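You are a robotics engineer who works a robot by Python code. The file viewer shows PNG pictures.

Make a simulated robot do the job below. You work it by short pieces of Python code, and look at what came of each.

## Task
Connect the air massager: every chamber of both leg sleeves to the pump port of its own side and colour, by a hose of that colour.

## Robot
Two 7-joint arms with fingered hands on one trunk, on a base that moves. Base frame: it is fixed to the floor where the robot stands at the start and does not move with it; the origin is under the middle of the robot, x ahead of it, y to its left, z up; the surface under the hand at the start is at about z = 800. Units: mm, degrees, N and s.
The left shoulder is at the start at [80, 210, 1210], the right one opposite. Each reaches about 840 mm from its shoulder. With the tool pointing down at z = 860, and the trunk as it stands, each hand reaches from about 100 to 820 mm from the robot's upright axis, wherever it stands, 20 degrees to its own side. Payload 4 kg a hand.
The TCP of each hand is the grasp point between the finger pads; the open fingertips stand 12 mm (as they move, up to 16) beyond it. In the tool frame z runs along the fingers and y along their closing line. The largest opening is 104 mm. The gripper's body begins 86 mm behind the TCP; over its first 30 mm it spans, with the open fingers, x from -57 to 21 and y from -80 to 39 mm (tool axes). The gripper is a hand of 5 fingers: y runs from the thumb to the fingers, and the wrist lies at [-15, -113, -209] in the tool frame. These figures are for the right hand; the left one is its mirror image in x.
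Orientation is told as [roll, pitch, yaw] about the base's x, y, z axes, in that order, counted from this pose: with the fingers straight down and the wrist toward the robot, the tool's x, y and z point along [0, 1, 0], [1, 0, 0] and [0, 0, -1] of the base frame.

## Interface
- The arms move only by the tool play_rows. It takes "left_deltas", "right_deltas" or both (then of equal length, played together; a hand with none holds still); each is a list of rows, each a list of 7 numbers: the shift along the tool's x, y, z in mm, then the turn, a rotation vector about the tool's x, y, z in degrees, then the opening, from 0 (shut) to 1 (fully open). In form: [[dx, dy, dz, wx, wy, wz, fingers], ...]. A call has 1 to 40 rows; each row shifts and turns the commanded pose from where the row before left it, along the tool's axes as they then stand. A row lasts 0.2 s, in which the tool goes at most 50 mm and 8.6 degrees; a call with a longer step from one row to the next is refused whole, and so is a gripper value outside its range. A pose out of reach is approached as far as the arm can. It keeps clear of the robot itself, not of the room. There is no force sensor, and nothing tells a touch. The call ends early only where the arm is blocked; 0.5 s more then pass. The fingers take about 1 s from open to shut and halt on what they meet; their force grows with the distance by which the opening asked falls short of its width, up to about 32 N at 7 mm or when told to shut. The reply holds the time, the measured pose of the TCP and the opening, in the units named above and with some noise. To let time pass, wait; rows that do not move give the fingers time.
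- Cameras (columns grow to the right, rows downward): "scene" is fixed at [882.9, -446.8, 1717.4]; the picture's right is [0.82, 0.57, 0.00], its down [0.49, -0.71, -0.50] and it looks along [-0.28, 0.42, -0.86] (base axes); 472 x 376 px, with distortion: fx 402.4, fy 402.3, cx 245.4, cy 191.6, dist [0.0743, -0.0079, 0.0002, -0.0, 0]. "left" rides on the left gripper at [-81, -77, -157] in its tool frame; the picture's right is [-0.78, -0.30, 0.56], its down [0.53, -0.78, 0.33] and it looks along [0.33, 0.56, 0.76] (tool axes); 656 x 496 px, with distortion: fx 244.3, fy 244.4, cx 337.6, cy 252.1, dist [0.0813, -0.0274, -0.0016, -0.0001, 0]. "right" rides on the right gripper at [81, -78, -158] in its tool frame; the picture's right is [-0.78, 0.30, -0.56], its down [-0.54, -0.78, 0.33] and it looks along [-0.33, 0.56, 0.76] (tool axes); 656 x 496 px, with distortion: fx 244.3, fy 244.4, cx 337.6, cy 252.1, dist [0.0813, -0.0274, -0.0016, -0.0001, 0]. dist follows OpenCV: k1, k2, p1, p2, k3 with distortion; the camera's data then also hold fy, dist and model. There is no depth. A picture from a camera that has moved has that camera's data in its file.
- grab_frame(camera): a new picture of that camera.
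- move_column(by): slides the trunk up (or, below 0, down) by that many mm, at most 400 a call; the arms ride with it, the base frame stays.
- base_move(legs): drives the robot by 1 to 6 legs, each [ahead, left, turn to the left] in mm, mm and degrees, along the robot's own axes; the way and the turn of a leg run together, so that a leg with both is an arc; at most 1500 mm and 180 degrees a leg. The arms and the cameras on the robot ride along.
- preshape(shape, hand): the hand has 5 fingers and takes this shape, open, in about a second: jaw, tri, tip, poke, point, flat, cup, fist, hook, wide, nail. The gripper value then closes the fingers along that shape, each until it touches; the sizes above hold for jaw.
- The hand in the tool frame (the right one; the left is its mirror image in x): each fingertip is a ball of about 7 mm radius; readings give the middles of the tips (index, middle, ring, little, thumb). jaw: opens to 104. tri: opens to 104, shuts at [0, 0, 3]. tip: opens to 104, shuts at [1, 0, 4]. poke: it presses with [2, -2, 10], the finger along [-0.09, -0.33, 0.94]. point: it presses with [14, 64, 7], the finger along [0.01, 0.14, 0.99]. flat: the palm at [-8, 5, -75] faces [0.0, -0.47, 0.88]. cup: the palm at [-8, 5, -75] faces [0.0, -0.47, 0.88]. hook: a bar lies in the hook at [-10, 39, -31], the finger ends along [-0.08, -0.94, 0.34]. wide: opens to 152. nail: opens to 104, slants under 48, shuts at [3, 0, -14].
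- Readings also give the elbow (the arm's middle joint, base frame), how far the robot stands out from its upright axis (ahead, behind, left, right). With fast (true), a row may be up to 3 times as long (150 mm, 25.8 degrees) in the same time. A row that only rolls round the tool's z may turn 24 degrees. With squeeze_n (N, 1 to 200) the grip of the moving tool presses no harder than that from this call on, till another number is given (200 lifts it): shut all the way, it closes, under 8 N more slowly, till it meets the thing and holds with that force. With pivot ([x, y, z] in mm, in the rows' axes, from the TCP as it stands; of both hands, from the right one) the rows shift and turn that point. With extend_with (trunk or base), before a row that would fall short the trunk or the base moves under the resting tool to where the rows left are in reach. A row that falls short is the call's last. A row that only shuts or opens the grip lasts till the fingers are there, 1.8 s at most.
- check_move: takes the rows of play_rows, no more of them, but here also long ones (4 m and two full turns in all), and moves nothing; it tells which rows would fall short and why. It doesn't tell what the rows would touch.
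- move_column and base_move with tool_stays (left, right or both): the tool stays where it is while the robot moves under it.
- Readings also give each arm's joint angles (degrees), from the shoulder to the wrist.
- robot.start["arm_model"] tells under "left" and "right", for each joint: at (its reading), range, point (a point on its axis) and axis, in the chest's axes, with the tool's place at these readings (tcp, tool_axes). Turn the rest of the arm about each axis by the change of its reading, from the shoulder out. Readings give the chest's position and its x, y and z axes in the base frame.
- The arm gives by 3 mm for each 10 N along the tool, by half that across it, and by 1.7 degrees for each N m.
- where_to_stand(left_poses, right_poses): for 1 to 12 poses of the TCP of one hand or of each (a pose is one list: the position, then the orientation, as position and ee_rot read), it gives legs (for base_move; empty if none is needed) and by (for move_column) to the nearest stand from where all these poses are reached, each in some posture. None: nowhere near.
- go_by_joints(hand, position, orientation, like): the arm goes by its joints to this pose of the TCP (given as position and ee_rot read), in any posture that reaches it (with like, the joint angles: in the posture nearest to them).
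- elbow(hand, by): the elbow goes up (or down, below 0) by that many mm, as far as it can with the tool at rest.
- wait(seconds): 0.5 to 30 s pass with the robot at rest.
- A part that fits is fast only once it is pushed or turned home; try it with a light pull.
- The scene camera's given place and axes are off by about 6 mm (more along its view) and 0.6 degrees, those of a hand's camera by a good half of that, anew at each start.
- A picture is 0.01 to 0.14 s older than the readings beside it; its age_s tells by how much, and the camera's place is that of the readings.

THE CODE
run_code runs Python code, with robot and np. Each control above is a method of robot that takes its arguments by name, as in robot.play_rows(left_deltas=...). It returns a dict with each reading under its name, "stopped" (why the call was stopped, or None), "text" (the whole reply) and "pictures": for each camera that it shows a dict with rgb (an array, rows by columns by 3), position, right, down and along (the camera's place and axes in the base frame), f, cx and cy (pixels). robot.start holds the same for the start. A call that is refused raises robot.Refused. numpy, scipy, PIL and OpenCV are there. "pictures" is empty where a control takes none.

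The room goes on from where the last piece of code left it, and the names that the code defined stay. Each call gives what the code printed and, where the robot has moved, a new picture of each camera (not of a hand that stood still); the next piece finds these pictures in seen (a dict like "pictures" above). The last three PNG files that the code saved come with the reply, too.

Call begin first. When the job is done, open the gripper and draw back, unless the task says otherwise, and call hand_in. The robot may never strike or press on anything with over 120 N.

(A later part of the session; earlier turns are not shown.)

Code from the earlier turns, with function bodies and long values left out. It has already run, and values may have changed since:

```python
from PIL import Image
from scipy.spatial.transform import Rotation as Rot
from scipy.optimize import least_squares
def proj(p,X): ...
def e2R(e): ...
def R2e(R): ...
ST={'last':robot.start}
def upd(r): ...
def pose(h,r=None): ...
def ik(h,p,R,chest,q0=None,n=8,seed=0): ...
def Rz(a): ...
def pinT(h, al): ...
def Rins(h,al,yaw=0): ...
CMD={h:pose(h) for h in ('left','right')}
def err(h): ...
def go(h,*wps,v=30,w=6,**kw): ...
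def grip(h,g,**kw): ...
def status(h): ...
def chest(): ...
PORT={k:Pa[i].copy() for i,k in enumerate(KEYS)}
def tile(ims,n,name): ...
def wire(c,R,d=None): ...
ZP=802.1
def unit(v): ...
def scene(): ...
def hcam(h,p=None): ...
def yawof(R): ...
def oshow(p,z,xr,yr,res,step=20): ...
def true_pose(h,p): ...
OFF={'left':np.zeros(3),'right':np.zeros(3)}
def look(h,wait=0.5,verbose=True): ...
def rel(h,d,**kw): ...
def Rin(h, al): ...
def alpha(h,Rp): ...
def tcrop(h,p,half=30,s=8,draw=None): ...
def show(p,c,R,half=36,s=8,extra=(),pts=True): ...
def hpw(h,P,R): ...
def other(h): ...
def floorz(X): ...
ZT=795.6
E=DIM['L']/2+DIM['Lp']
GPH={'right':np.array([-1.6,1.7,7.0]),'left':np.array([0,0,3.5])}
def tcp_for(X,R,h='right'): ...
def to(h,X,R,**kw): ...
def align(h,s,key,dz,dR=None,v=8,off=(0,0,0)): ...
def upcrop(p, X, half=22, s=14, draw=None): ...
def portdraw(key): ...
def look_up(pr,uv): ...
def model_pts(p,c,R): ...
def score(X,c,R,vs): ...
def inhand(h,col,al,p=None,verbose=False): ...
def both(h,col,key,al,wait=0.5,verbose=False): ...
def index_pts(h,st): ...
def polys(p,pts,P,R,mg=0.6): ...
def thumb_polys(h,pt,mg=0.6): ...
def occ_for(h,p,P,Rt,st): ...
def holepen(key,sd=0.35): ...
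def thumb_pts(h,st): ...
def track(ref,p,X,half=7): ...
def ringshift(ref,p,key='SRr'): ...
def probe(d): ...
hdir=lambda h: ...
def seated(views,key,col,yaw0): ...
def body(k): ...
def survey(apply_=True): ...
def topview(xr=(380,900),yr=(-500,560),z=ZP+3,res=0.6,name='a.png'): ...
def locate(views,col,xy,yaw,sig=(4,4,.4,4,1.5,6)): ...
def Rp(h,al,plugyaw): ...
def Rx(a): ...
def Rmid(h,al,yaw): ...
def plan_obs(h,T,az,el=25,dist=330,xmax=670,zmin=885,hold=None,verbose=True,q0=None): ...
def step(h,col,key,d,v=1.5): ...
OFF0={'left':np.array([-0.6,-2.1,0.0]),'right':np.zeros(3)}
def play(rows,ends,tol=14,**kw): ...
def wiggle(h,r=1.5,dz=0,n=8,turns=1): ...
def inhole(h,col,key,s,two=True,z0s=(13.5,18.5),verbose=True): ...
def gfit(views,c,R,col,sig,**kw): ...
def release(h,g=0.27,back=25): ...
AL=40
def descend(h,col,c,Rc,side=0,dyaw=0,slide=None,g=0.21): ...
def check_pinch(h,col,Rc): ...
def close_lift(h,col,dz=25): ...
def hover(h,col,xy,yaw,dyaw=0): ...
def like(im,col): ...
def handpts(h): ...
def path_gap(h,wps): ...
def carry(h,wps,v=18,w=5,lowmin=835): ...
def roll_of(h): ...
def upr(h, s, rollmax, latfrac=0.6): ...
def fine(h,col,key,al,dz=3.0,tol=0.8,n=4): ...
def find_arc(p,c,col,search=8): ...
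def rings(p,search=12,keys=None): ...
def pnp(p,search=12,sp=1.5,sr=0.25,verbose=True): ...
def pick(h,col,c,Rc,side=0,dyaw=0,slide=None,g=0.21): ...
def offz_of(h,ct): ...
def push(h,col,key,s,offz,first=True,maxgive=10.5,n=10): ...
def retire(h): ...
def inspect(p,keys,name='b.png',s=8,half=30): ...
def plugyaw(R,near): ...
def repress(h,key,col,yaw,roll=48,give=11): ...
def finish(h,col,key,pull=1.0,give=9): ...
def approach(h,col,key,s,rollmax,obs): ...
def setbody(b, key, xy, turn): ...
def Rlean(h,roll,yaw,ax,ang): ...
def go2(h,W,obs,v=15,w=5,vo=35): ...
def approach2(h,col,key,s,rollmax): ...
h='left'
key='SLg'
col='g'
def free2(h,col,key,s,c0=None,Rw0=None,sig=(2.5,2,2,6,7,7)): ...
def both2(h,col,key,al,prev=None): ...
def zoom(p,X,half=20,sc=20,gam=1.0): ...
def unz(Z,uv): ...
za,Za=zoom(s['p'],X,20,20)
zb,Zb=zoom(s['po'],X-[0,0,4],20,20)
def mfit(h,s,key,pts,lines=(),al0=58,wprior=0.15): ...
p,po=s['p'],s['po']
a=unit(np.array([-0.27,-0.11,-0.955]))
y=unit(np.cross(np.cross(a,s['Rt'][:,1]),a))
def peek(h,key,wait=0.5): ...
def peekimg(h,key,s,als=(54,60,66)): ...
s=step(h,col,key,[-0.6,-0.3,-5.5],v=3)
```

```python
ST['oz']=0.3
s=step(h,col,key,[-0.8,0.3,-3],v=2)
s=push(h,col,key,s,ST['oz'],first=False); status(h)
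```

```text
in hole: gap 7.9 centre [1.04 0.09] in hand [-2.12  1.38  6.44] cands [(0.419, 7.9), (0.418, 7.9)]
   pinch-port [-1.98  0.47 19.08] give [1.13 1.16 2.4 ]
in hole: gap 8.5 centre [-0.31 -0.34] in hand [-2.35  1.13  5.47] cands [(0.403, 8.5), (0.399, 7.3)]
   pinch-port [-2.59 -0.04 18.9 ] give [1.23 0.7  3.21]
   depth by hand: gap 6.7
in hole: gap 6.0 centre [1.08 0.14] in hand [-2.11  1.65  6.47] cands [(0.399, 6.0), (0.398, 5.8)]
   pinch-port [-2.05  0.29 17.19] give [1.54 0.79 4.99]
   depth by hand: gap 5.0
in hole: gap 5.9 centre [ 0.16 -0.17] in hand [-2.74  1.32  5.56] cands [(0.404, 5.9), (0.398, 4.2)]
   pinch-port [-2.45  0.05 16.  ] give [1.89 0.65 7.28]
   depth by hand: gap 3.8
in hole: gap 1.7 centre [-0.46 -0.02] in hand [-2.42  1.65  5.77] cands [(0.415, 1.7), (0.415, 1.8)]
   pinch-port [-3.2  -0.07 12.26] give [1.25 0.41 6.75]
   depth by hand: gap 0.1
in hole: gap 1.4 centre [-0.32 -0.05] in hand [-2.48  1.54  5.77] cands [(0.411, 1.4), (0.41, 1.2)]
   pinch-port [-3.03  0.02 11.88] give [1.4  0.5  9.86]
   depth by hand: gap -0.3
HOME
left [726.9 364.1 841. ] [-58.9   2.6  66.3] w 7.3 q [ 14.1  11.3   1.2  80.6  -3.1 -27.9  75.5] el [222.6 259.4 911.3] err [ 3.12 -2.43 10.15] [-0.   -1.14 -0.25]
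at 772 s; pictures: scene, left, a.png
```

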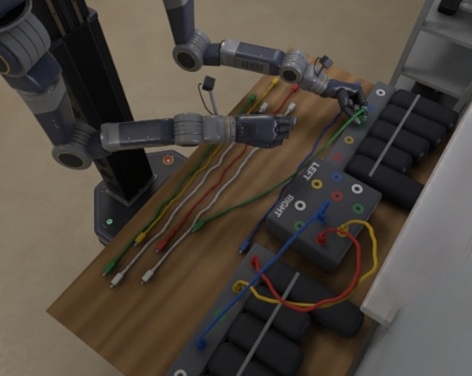

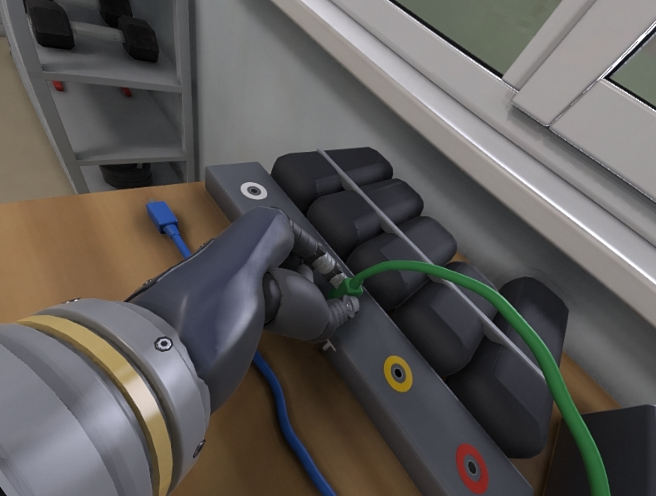

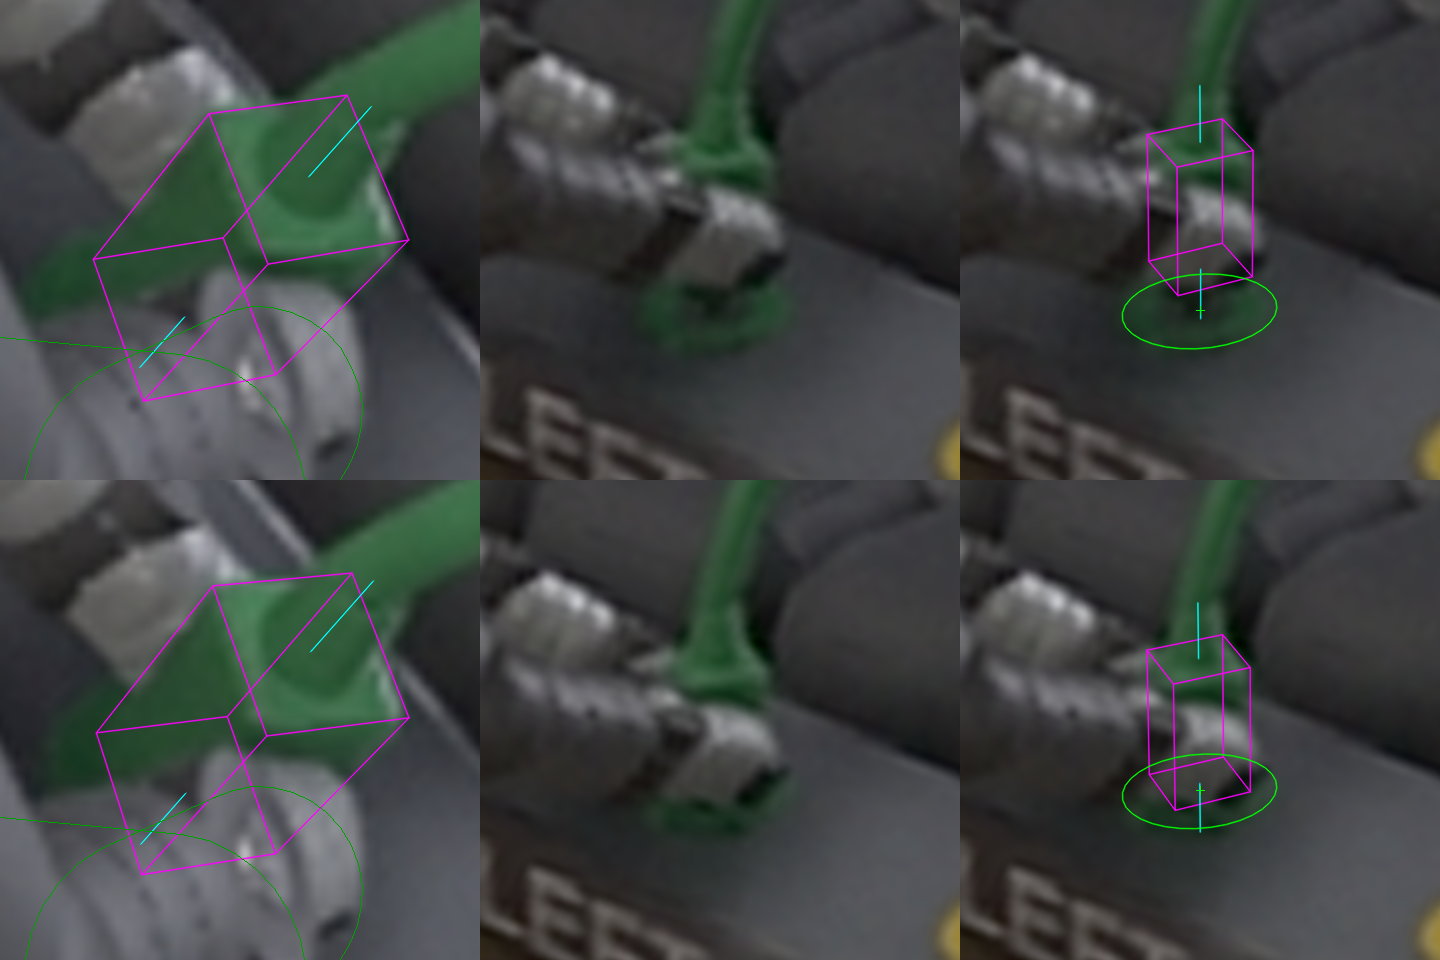

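```python
rel(h,[0.7,0.3,0],v=2)
finish(h,col,key); status(h)
P_,R_o=CMD['right']
W=[(P_+[-30,-60,50],R_o),([560,-150,1030],Rins('right',35,-5))]; print(path_gap('right',W)); go('right',*W,v=30)
p=survey(); p=topview()
```

```text
press 12.0/10.0  pull 13.7/-0.2  press 12.4/9.4 (pinch height/give)
pnp left PLw SLr SLy SLg~ shift [-0.86  0.72 -1.21] rot [-0.06 -0.29  0.08] rms 0.05
left true tcp [661.37 393.74 899.88] [-57.74   3.1   66.54] off [ 0.16 -3.02  0.65]
pnp right SLb PRr~ PRg~ SLy~ SLg~ shift [-1.05 -0.73 -1.3 ] rot [-0.14  0.26  0.07] rms 0.21
right true tcp [603.97 150.17 969.15] [ 59.03 -26.93  -3.18] off [-2.96  0.9  -2.87]
SLg gap -0.4 centre [-0.06  0.03] axis [ 0.01  0.   -1.  ] score 0.57
left [661.9 394.  900. ] [-58.1   3.3  66.4] w 27.9 q [ 20.3   4.1   3.9 100.7   9.5 -42.5  61.4] el [188.5 247.8 907.9] err [ 0.7  -2.77  0.77] [-0.33 -0.13 -0.19]
(200, 955)
P PLw(-0.0,-0.0) PLg(-0.1,0.0) PLr(-0.1,0.0) PLb(-0.0,-0.0) PLy(-0.0,-0.0) PRw(-0.1,0.0)
SL SLw(-0.0,-0.1)
SR
at 786 s; pictures: scene, right, left, b.png, a.png
```

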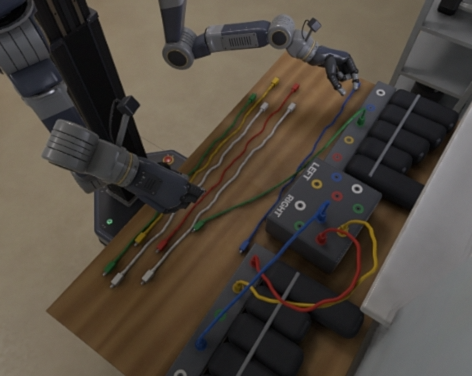

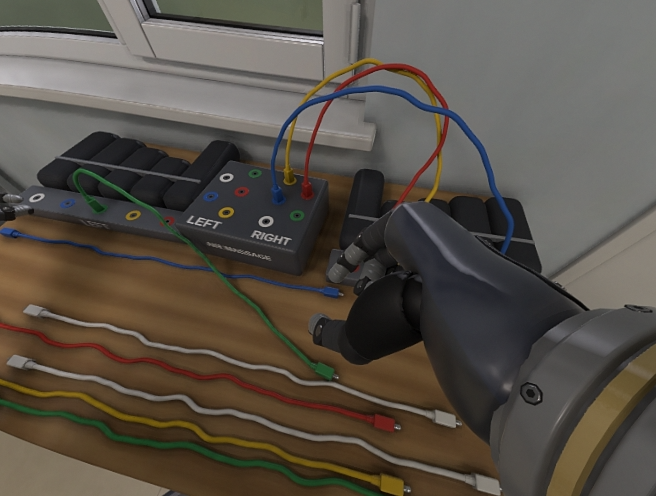

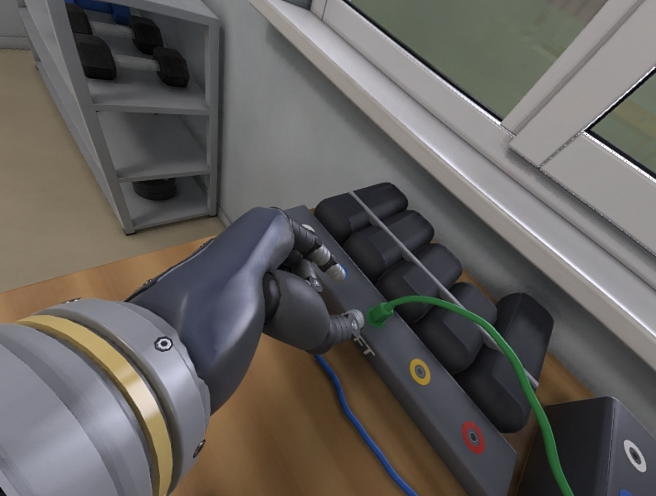

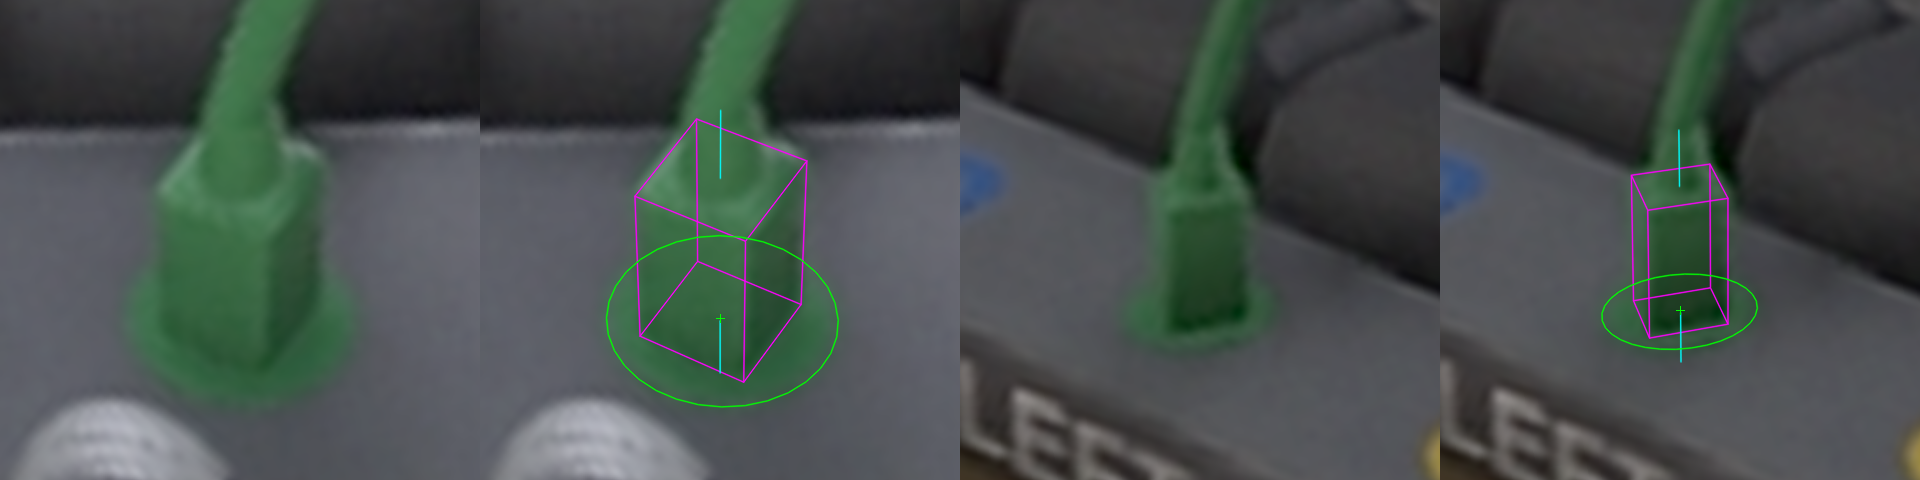

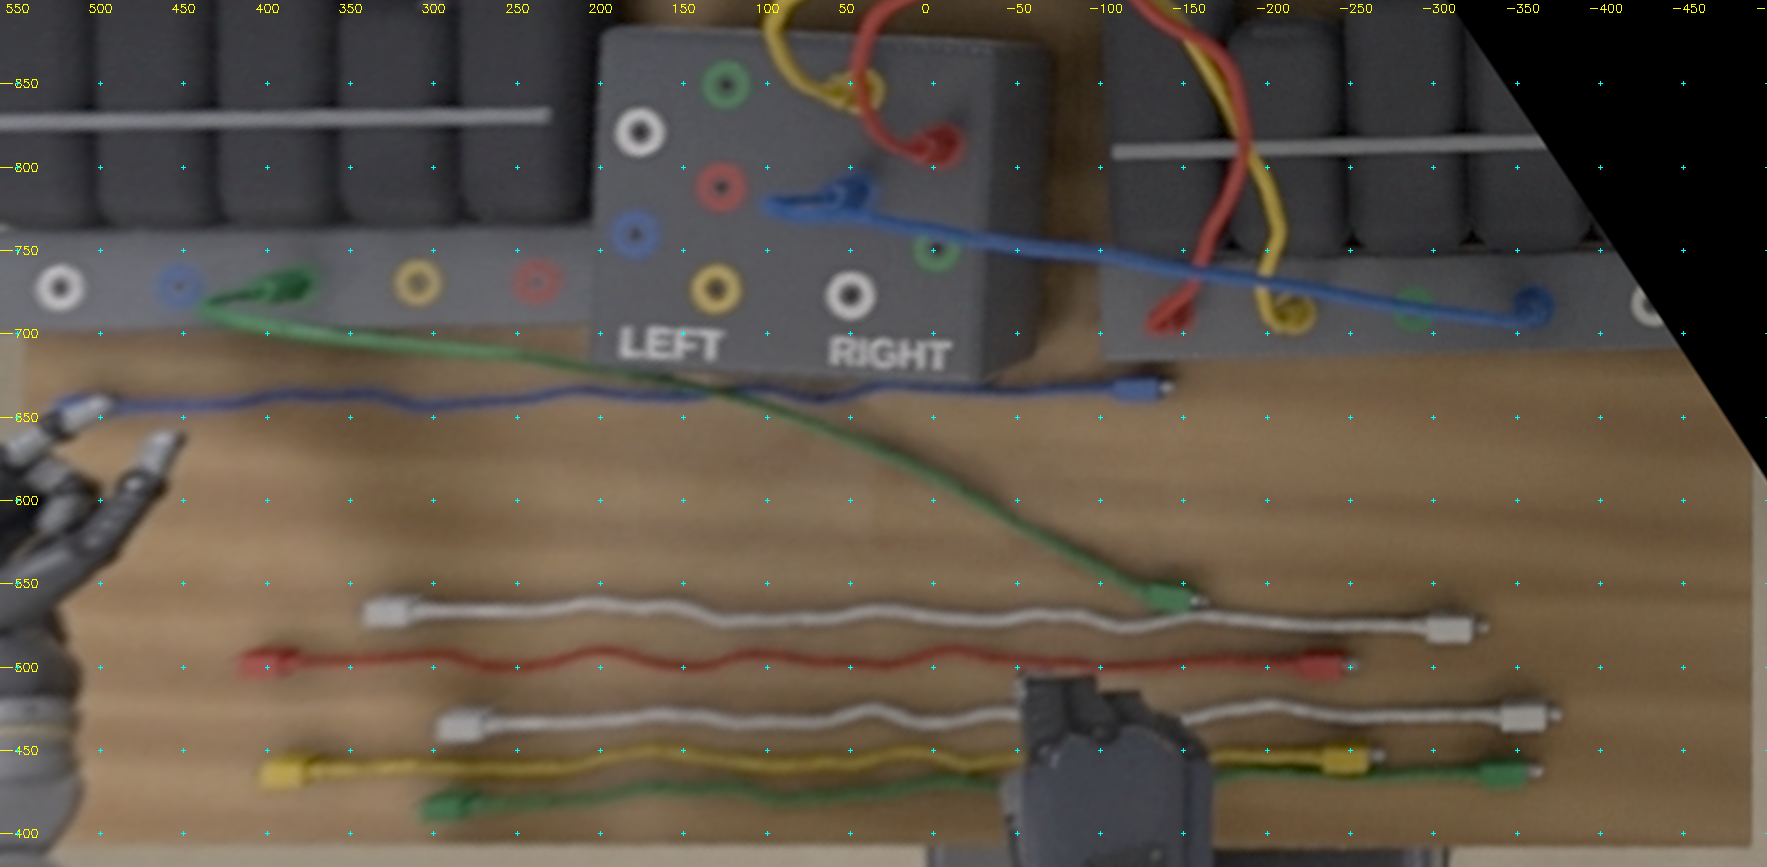

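```python
W=[([600,400,1010],Rins('left',40,30)),([560,330,1030],Rins('left',35,5))]; print(path_gap('left',W)); go('left',*W,v=30)
h='right'; col='g'
c,Rc=hover(h,col,(541,-141),-103)
```

```text
(455, 908)
pnp right SRr~ shift [ 0.44  1.51 -2.04] rot [ 0.23 -0.24 -0.11] rms 0.01
right true tcp [ 541.16 -150.31  878.11] [-49.87   0.29 -12.74] off [ 1.64  2.94 -2.84]
right [ 539.6 -154.3  882.7] [-50.1   0.2 -12.9] w 22.3 q [  -5.5   16.5  -35.1   94.5  -52.6 -108.2   16.4] el [ 255.5 -171.   915.8] err [ 0.08 -1.05  1.75] [-0.05  0.22  0.1 ]
plug [ 543.48 -143.92  802.68] yaw -99.4 roll -5.7 pitch -0.2 (0.56, 0.0)
at 794 s; pictures: scene, right, left, a.png
```

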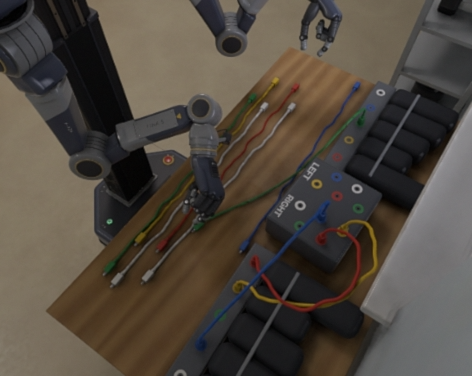

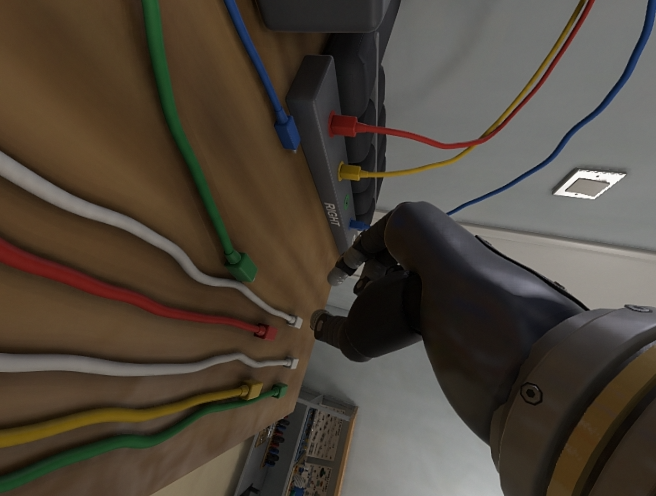

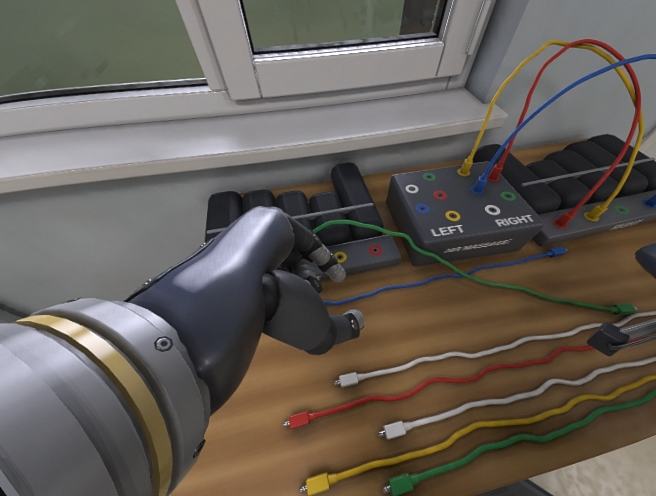

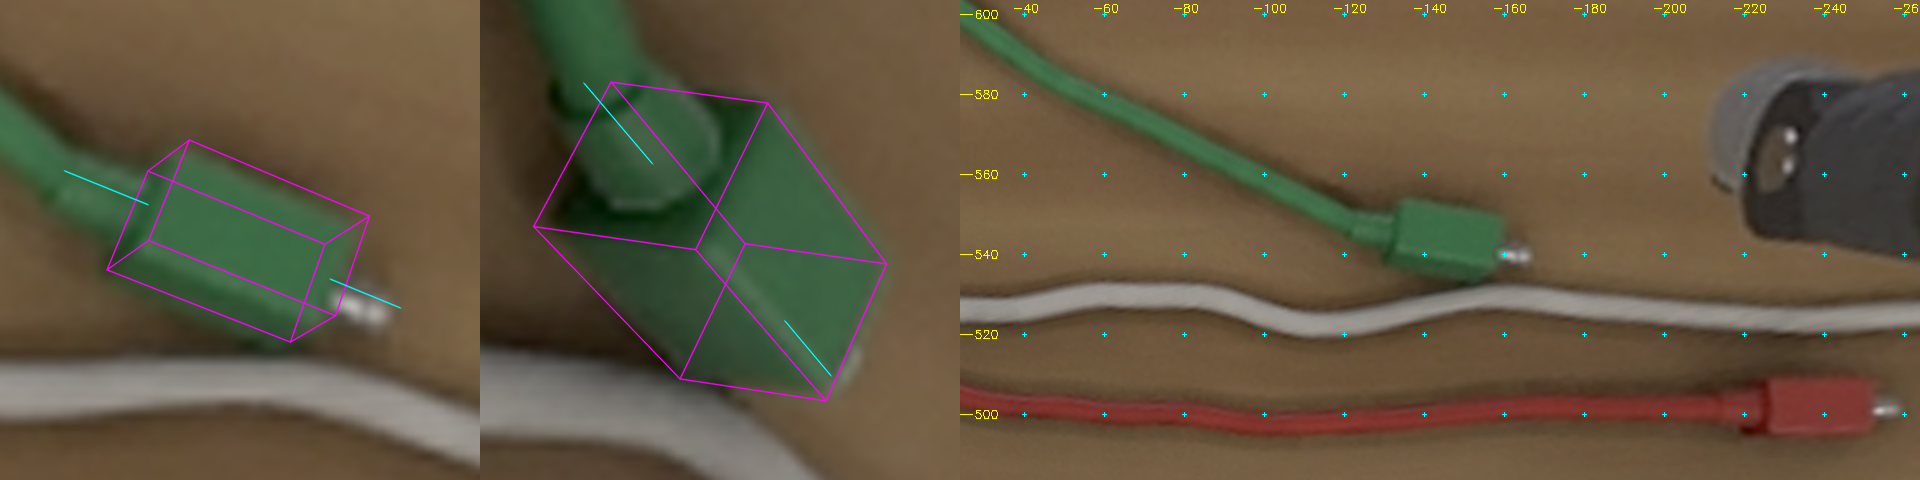

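```python
R=Rp(h,AL,-108); grip(h,0.18)
X=np.array([555.5,-103,ZT+9.0])
to(h,X+[0,0,35],R,v=20); look(h,verbose=False); to(h,X,R,v=6); upd(robot.wait(seconds=0.5))
a=tcrop(h,hcam(h),40,6)
grip(h,0,squeeze_n=8); b=tcrop(h,hcam(h),40,6); status(h)
rel(h,[0,0,14],v=6); d_=tcrop(h,hcam(h),40,6)
tile([a,b,d_],3,'a.png')
```

```text
right [550.5 -98.1 812.1] [-49.9   0.2 -18. ] w 0.1 q [ -15.6   24.6  -35.4   71.4  -43.5 -110.1   37.2] el [ 294.7 -152.5  930.8] err [-3.72  1.23  1.39] [ 0.16  0.16 -0.  ]
at 801 s; pictures: scene, right, a.png
```

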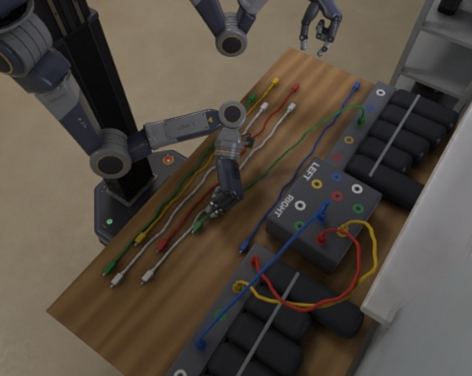

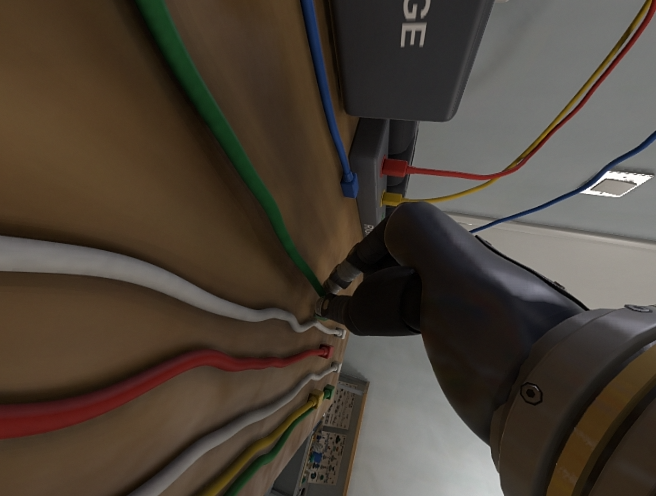

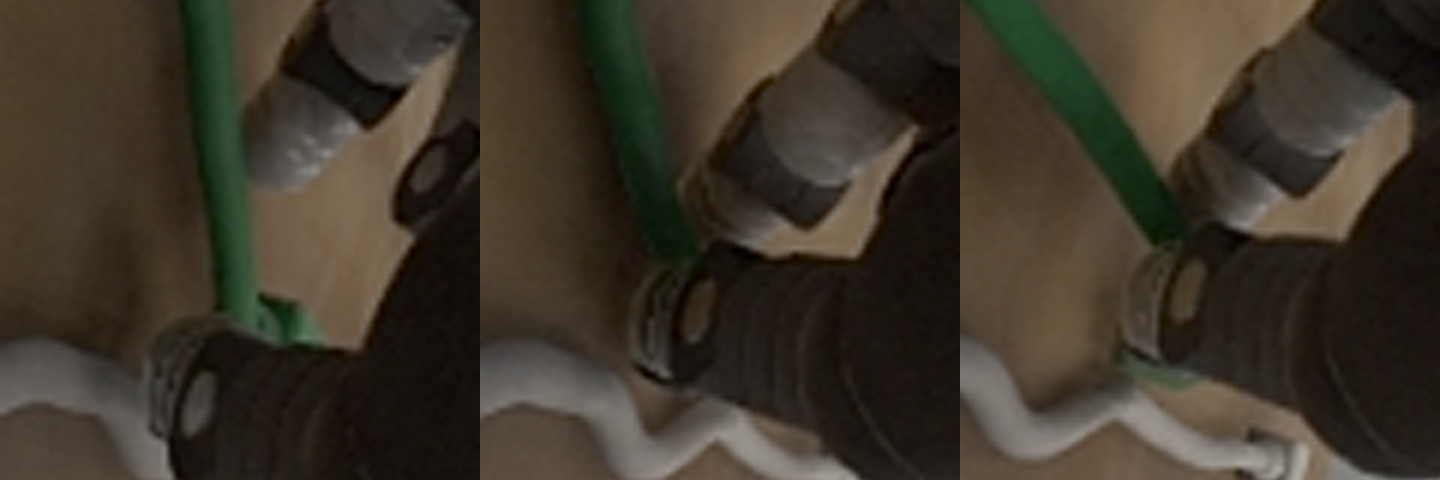

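```python
R=Rp(h,AL,-98)
to(h,[597,-116,ZT+22],R,v=10); rel(h,[0,0,-11],v=6)
grip(h,0.21,squeeze_n=200); rel(h,[0,0,40],v=10)
to(h,[590,-172,878],R,v=20); p=look(h)
ps=scene(); xr=(500,700); yr=(-280,-20)
Image.fromarray(np.hstack([oshow(ps,ZP+3,xr,yr,0.3),oshow(p,ZP,xr,yr,0.3)])).save('a.png')
```

```text
pnp right SRr~ SRy~ shift [-0.1   1.25 -2.5 ] rot [ 0.18 -0.12 -0.16] rms 0.17
right true tcp [ 586.72 -163.33  881.22] [-49.68   0.09  -7.52] off [-0.84  5.04 -2.89]
at 808 s; pictures: scene, right, a.png
```

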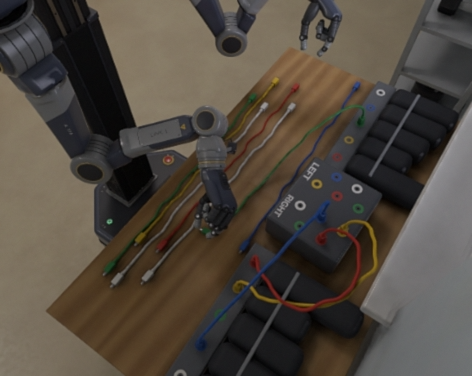

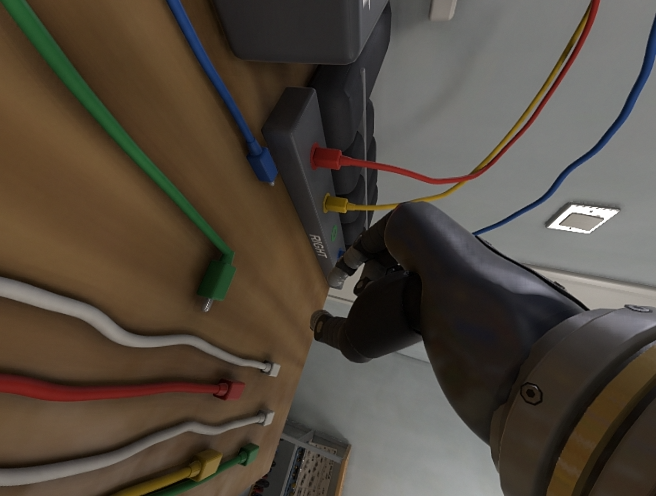

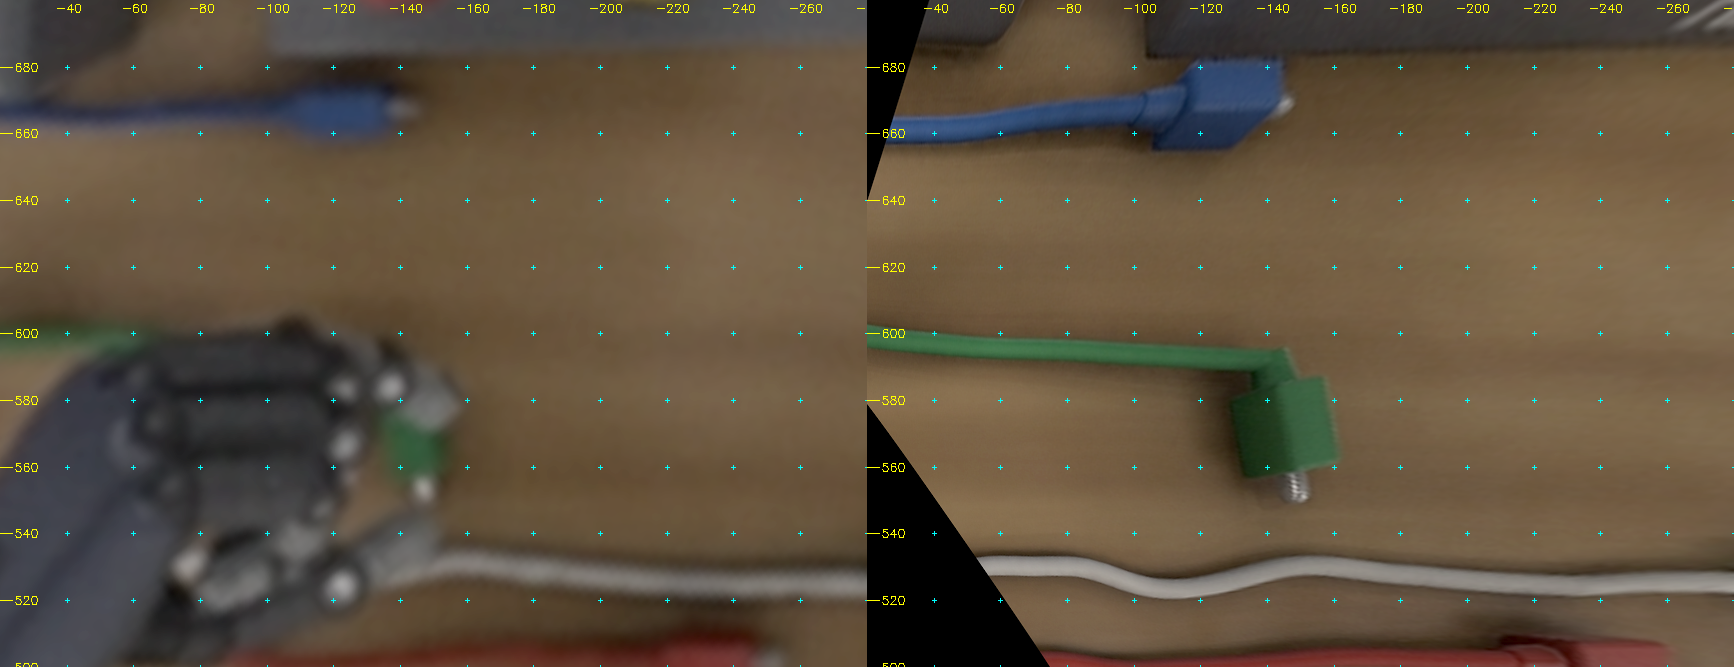

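```python
Ra=Rins(h,22,-80)
W=[(tcp_for([575,-150,930],e2R([0,-5,-30]),h),e2R([0,-5,-30])),(tcp_for([565,-140,875],Ra,h),Ra)]
print(path_gap(h,W)); go(h,*W,v=25,w=7); p2=look(h); status(h)
c,Rc=locate([p,p2],col,(573,-145),-170,sig=(4,4,.4,4,1.5,8))
tile([show(p,c,Rc,24,10),show(p2,c,Rc,24,10)],2,'a.png')
```

```text
(274, 905)
pnp right SRg SRw SRr~ SRy~ SRb~ shift [ 1.45  0.94 -0.85] rot [-0.06 -0.27 -0.12] rms 0.04
right true tcp [ 561.38 -137.16  882.65] [ 21.85  -0.13 -79.68] off [-2.21  1.37  0.56]
right [ 560.1 -137.8  882.2] [ 21.8  -0.2 -79.8] w 23.9 q [  -9.3   11.3  -18.3  107.7  -40.1 -106.1   98.9] el [ 222.5 -166.3  908.6] err [-3.48  0.72  0.11] [-0.23  0.16  0.2 ]
plug [ 571.12 -143.57  802.26] yaw -167.7 roll 1.3 pitch 0.2 (0.51, 0.0)
at 812 s; pictures: scene, right, a.png
```

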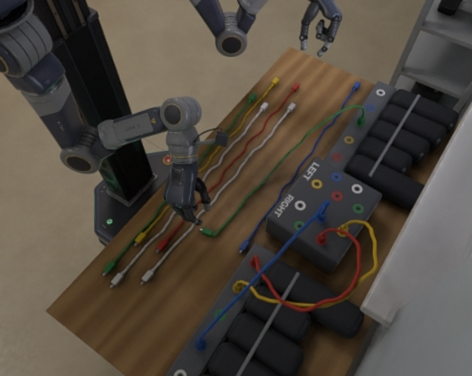

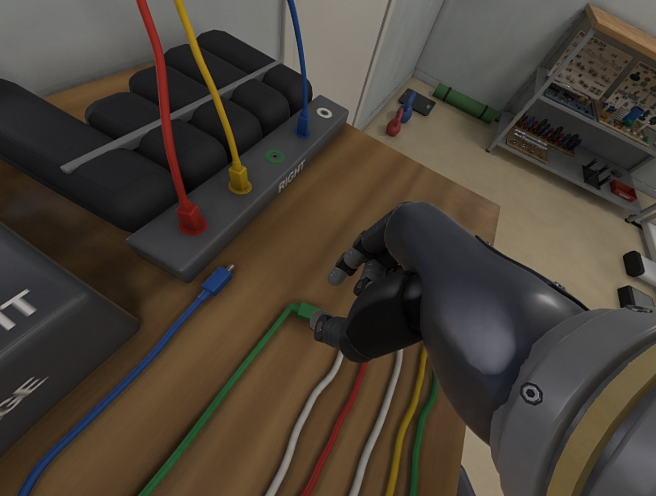

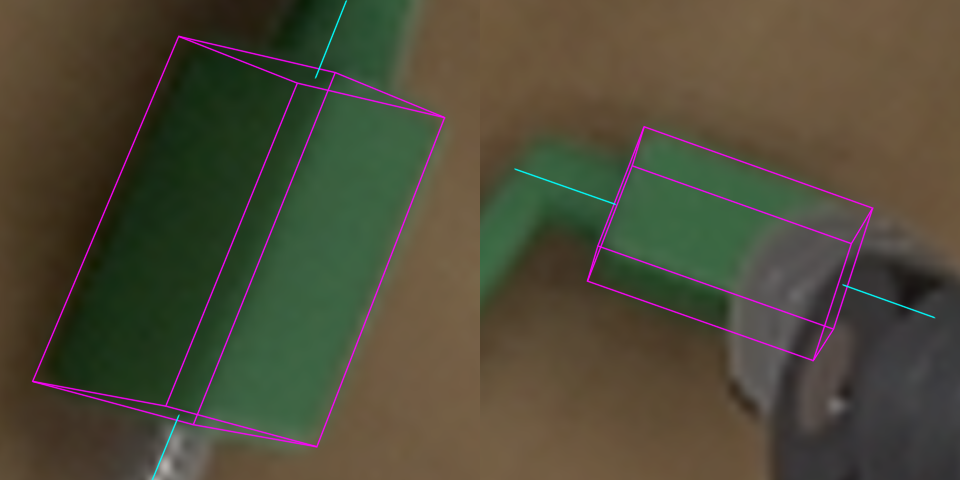

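```python
yw=yawof(Rc); Ra=Rins(h,22,yw+90); a=Rz(yw)[:,0]; J=c-23.5*a
X=c+1.5*a; X[2]=ZT+8.5
to(h,X+[0,0,25],Ra,v=20); look(h,verbose=False); to(h,X,Ra,v=6); upd(robot.wait(seconds=0.5)); i1=tcrop(h,hcam(h),40,6)
grip(h,0,squeeze_n=8); status(h); i2=tcrop(h,hcam(h),40,6)
W=[]
for t in np.linspace(0,1,5):
    y_=yw+t*(-93-yw); Xi=J+25*Rz(y_)[:,0]; Xi[2]=ZT+12.5; Ri=Rins(h,22,y_+90); W.append((tcp_for(Xi,Ri,h)-OFF[h],Ri))
print(path_gap(h,W)); go(h,*W,v=8,w=6); rel(h,[0,0,-3.5],v=3); i3=tcrop(h,hcam(h),40,6)
grip(h,0.21,squeeze_n=200); rel(h,[0,0,45],v=10); status(h)
c,Rc=hover(h,col,(J+23.5*Rz(-93)[:,0])[:2],-93); tile([i1,i2,i3],3,'b.png')
```

```text
right [ 566.1 -142.7  812.6] [ 21.9   0.  -77.6] w 10.8 q [ -7.5   4.3 -17.1  99.9 -39.5 -91.3 104.2] el [ 191.6 -172.1  909.1] err [-3.08  1.42  1.45] [-0.02  0.1   0.06]
(310, 864)
right [ 588.1 -162.9  857.2] [22.1  0.1 -2.9] w 20.9 q [ 11.4   8.9   5.5 104.3  25.6 -79.7  -3.6] el [ 212.3 -170.7  908.5] err [-3.91  3.31  0.55] [0.11 0.09 0.1 ]
pnp right SRr~ SRy~ shift [ 0.51  1.52 -1.54] rot [ 0.22 -0.13 -0.07] rms 0.06
right true tcp [ 589.84 -166.31  878.74] [-49.85   0.29  -2.77] off [-0.61  6.98 -3.24]
right [ 590.3 -170.   882.4] [-50.    0.2  -3. ] w 21.2 q [ -5.5  15.9 -26.6  94.2 -50.8 -92.7   7.1] el [ 251.2 -172.3  916.6] err [-0.15  3.29  0.43] [0.01 0.2  0.  ]
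plug [ 591.88 -161.88  802.27] yaw -93.3 roll 0.4 pitch 0.2 (0.68, 0.0)
at 829 s; pictures: scene, right, a.png, b.png
```

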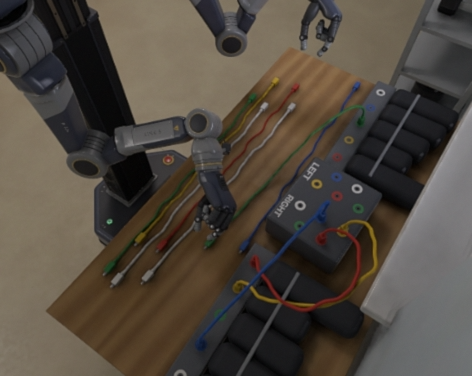

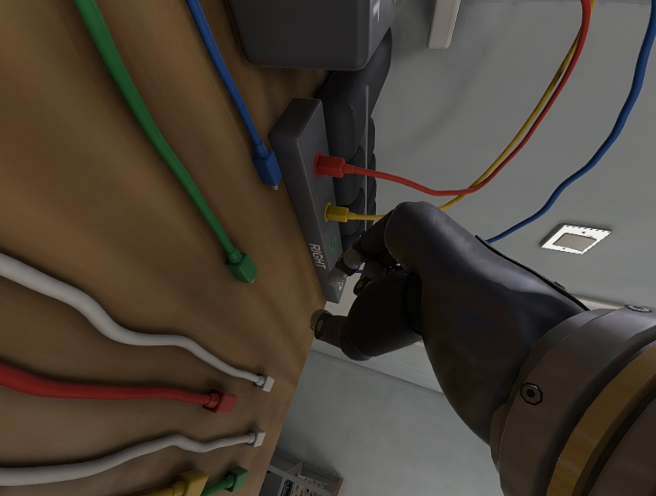

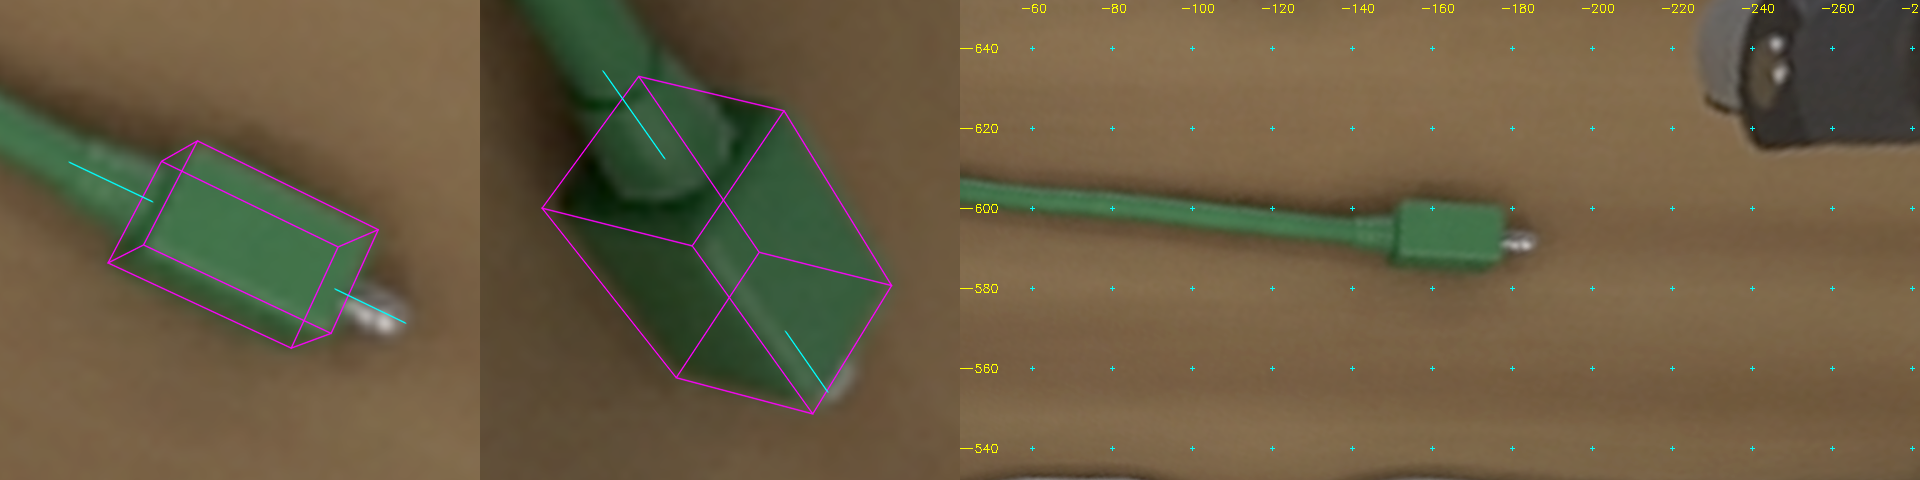

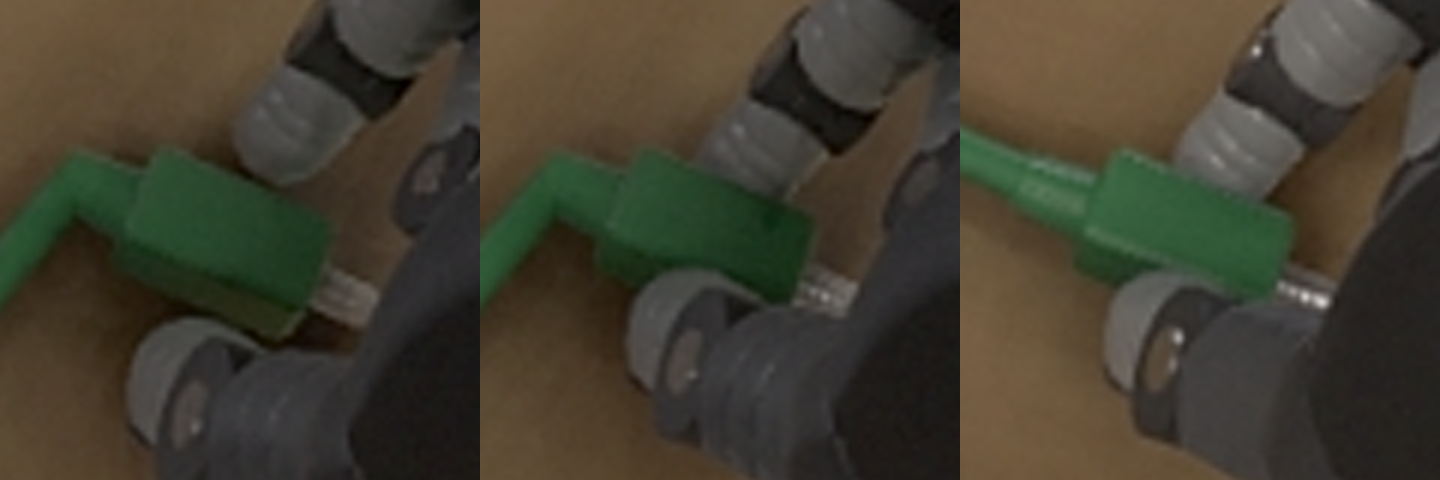

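```python
def hose_pts(key):
    sg_=1 if key[1]=='L' else -1
    if key[0]=='S': sg_=-sg_
    t=np.linspace(0,150,16); return PORT[key]+np.c_[0*t,sg_*(t/150)**2*25,t]
def hose_gap(h,key,R,keys,dz=13):
    P=tcp_for(PORT[key]+[0,0,dz],R,h); X,r=hpw(h,P,R)
    return {k:round(float((np.linalg.norm(X[:,None]-hose_pts(k)[None],axis=2)-r[:,None]).min()-3),1) for k in keys}
for yw in (-60,-66,-72,-78,-85):
    R=Rins('right',44,yw); out=[]
    for dy in (0,100,180):
        r=ik('right',tcp_for(PORT['PLg']+[0,0,13],R,'right'),R,chest()+[0,dy,0],q0=np.array([-30,45,-3,55,-40,-67,117.]),n=1); out.append((dy,r[0].round(),round(float(r[1]),1)))
    print(yw,hose_gap('right','PLg',R,['PRb','PRy','PRr']),out)
```

```text
-60 {'PRb': -2.7, 'PRy': 23.5, 'PRr': 49.6} [(0, array([-33.,  57.,  12.,  32., -56., -53., 119.]), 0.0), (100, array([-31.,  48.,  28.,  50., -51., -48.,  97.]), 0.0), (180, array([-28.,  46.,  37.,  58., -44., -44.,  80.]), 0.0)]
-66 {'PRb': 7.0, 'PRy': 28.6, 'PRr': 59.7} [(0, array([-34.,  61.,  14.,  24., -63., -56., 128.]), 0.0), (100, array([-31.,  50.,  25.,  46., -57., -52., 108.]), 0.0), (180, array([-27.,  46.,  30.,  55., -50., -48.,  94.]), 0.0)]
-72 {'PRb': 16.8, 'PRy': 33.3, 'PRr': 64.9} [(0, array([-35.,  67.,  18.,  12., -73., -59., 140.]), 0.0), (100, array([-29.,  52.,  16.,  41., -58., -58., 119.]), 0.0), (180, array([-28.,  48.,  31.,  52., -58., -51., 104.]), 0.0)]
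-78 {'PRb': 24.1, 'PRy': 38.2, 'PRr': 69.7} [(0, array([-34.,  73.,  13.,   2., -70., -63., 149.]), 7.8), (100, array([-31.,  56.,  21.,  34., -67., -61., 127.]), 0.0), (180, array([-27.,  50.,  26.,  47., -63., -56., 114.]), 0.0)]
-85 {'PRb': 29.3, 'PRy': 43.9, 'PRr': 76.0} [(0, array([-35.,  73.,  28.,   2., -85., -68., 153.]), 24.4), (100, array([-31.,  62.,  23.,  23., -74., -66., 138.]), 0.0), (180, array([-28.,  54.,  27.,  40., -70., -61., 124.]), 0.0)]
at 829 s; pictures: none, as the robot has not moved
```

```python
print([k for k in ST['last'] if k not in('text','pictures')]); print({k:ST['last'][k] for k in ST['last'] if 'chest' in k or 'stands' in k or 'base' in k})
go('right',([560,-230,980],e2R([0,-5,0])),v=30,w=7)
go('left',([560,280,1030],),v=30)
r=upd(robot.base_move(legs=[[0,120,0]])); print(r['stopped']); print({k:ST['last'][k] for k in ST['last'] if 'chest' in k or 'stands' in k or 'base' in k})
for hh in ('left','right'): print(hh,'before',CMD[hh][0],R2e(CMD[hh][1]),'now',pose(hh)[0],R2e(pose(hh)[1]))
```

```text
['stopped', 'time', 'left_position', 'left_ee_rot', 'left_width', 'left_shape', 'left_fingertips', 'left_joint angles', 'left_elbow', 'right_position', 'right_ee_rot', 'right_width', 'right_shape', 'right_fingertips', 'right_joint angles', 'right_elbow', 'trunk travel left (down, up)', 'robot x, y, heading', 'stands out', 'chest position', 'chest axes']
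{'stands out': [529.0, 270.0, 464.0, 280.0], 'chest position': [109.7, 42.5, 1209.3], 'chest axes': [[1.0, 0.0001, -0.0022], [-0.0001, 1.0, -0.0007], [0.0022, 0.0007, 1.0]]}
None
{'stands out': [500.0, 270.0, 411.0, 331.0], 'chest position': [109.1, 164.2, 1209.6], 'chest axes': [[1.0, 0.0037, -0.0021], [-0.0037, 1.0, -0.0013], [0.0021, 0.0013, 1.0]]}
left before [ 560.  280. 1030.] [-35.  -0.   5.] now [ 557.8  400.5 1032. ] [-35.3  -0.2   5.2]
right before [ 560. -230.  980.] [ 0. -5.  0.] now [ 561.1 -105.1  982.4] [-0.1 -4.9  0.4]
at 833 s; pictures: scene, right, left
```

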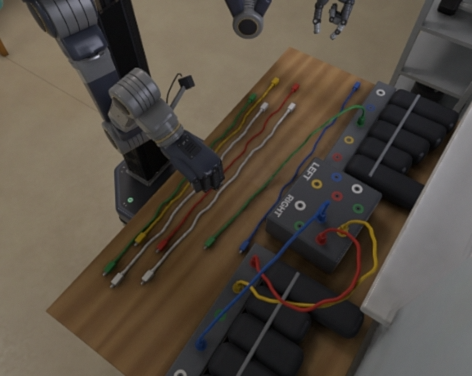

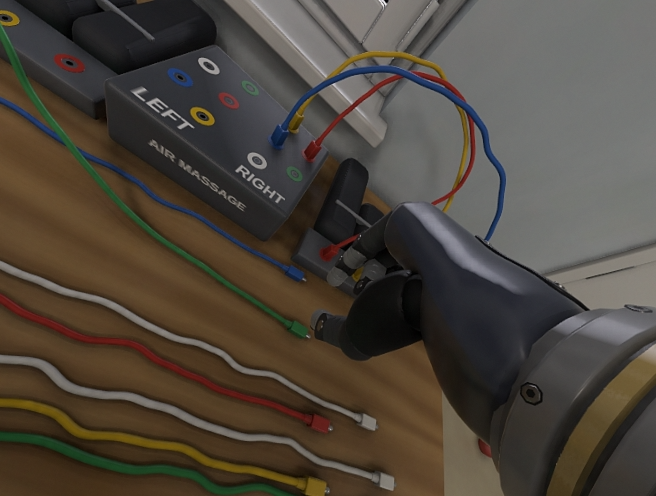

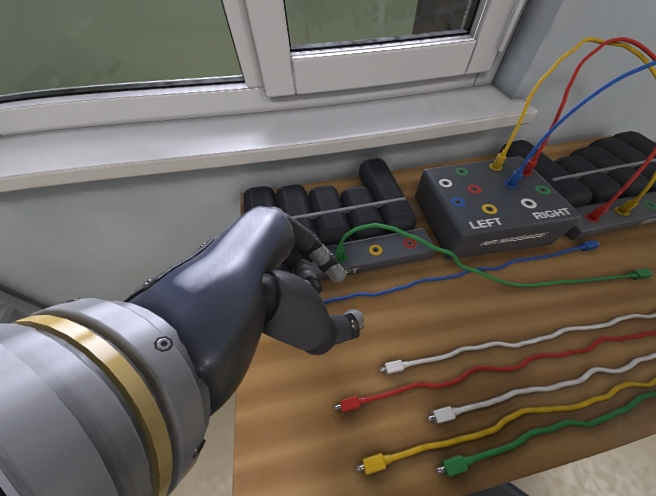

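```python
def ride(c0,h0):
    c1=chest(); ax=np.array(ST['last']['chest axes']); h1=np.degrees(np.arctan2(ax[0,1],ax[0,0])); Rr=Rz(h1-h0)
    for hh in ('left','right'):
        P,R=CMD[hh]; v=Rr@(P-c0)+c1; v[2]=P[2]; CMD[hh]=(v,Rr@R); print(hh,'err',*err(hh))
def shift_base(dy):
    c0=chest(); ax=np.array(ST['last']['chest axes']); h0=np.degrees(np.arctan2(ax[0,1],ax[0,0]))
    r=upd(robot.base_move(legs=[[0,dy,0]])); print(r['stopped'],ST['last']['robot x, y, heading']); ride(c0,h0)
print(ST['last']['robot x, y, heading'])
ride(np.array([109.7,42.5,1209.3]),0.006)
look('left'); look('right',wait=0)
h='right'; col='g'; key='PLg'; yaw=-68
c,Rc=hover(h,col,(592,-162),-93)
Rh=Rins(h,44,yaw); hold=(tcp_for(PORT[key]+[0,0,20],Rh,h),Rh)
Po,Ro=plan_obs('left',PORT[key]+[0,0,12],az=135,el=18,dist=360,xmax=660,zmin=930,hold=hold)
```

```text
[110.2, 161.4, 0.7]
left err [-0.74 -2.82  2.  ] [-0.28 -0.23 -0.01]
right err [0.72 1.58 2.4 ] [-0.1   0.1   0.19]
pnp left PLw PLb PLy PRw SLy SLr~ SLg~ shift [0.   0.78 0.12] rot [ 0.01 -0.09  0.08] rms 0.03
left true tcp [ 559.32  400.01 1032.05] [-35.22  -0.23   5.15] off [ 0.78 -3.31  2.05]
pnp right PLw PLg PLr PLb PLy PRg PRw SLr PRr~ PRb~ SRr~ shift [-0.5   0.81 -0.92] rot [ 0.05 -0.08  0.08] rms 0.1
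right true tcp [ 559.52 -105.32  980.96] [ 0.06 -5.05  0.39] off [-0.86  1.36  0.96]
pnp right SRr~ SRy~ shift [ 0.39  1.35 -1.88] rot [ 0.23 -0.1  -0.12] rms 0.13
right true tcp [ 592.24 -166.47  876.62] [-49.93  -0.14  -2.47] off [ 0.14  4.81 -1.14]
right [ 592.8 -169.7  878.9] [-50.2  -0.3  -2.7] w 21.2 q [  7.9   8.  -15.7 101.1 -46.3 -73.4  -7.4] el [210.5 -54.2 911. ] err [0.69 1.58 1.14] [-0.21 -0.29  0.3 ]
plug [ 591.81 -161.83  802.27] yaw -93.6 roll 0.3 pitch 0.5 (0.68, 0.0)
obs left [636. 306. 940.] [-43.   0.  23.] q [ 17.  12. -13. 109.  22. -70.  37.] cost 14.0 dist 452 az 142 el 29 gap 144 low 928
at 838 s; pictures: scene, right, a.png
```

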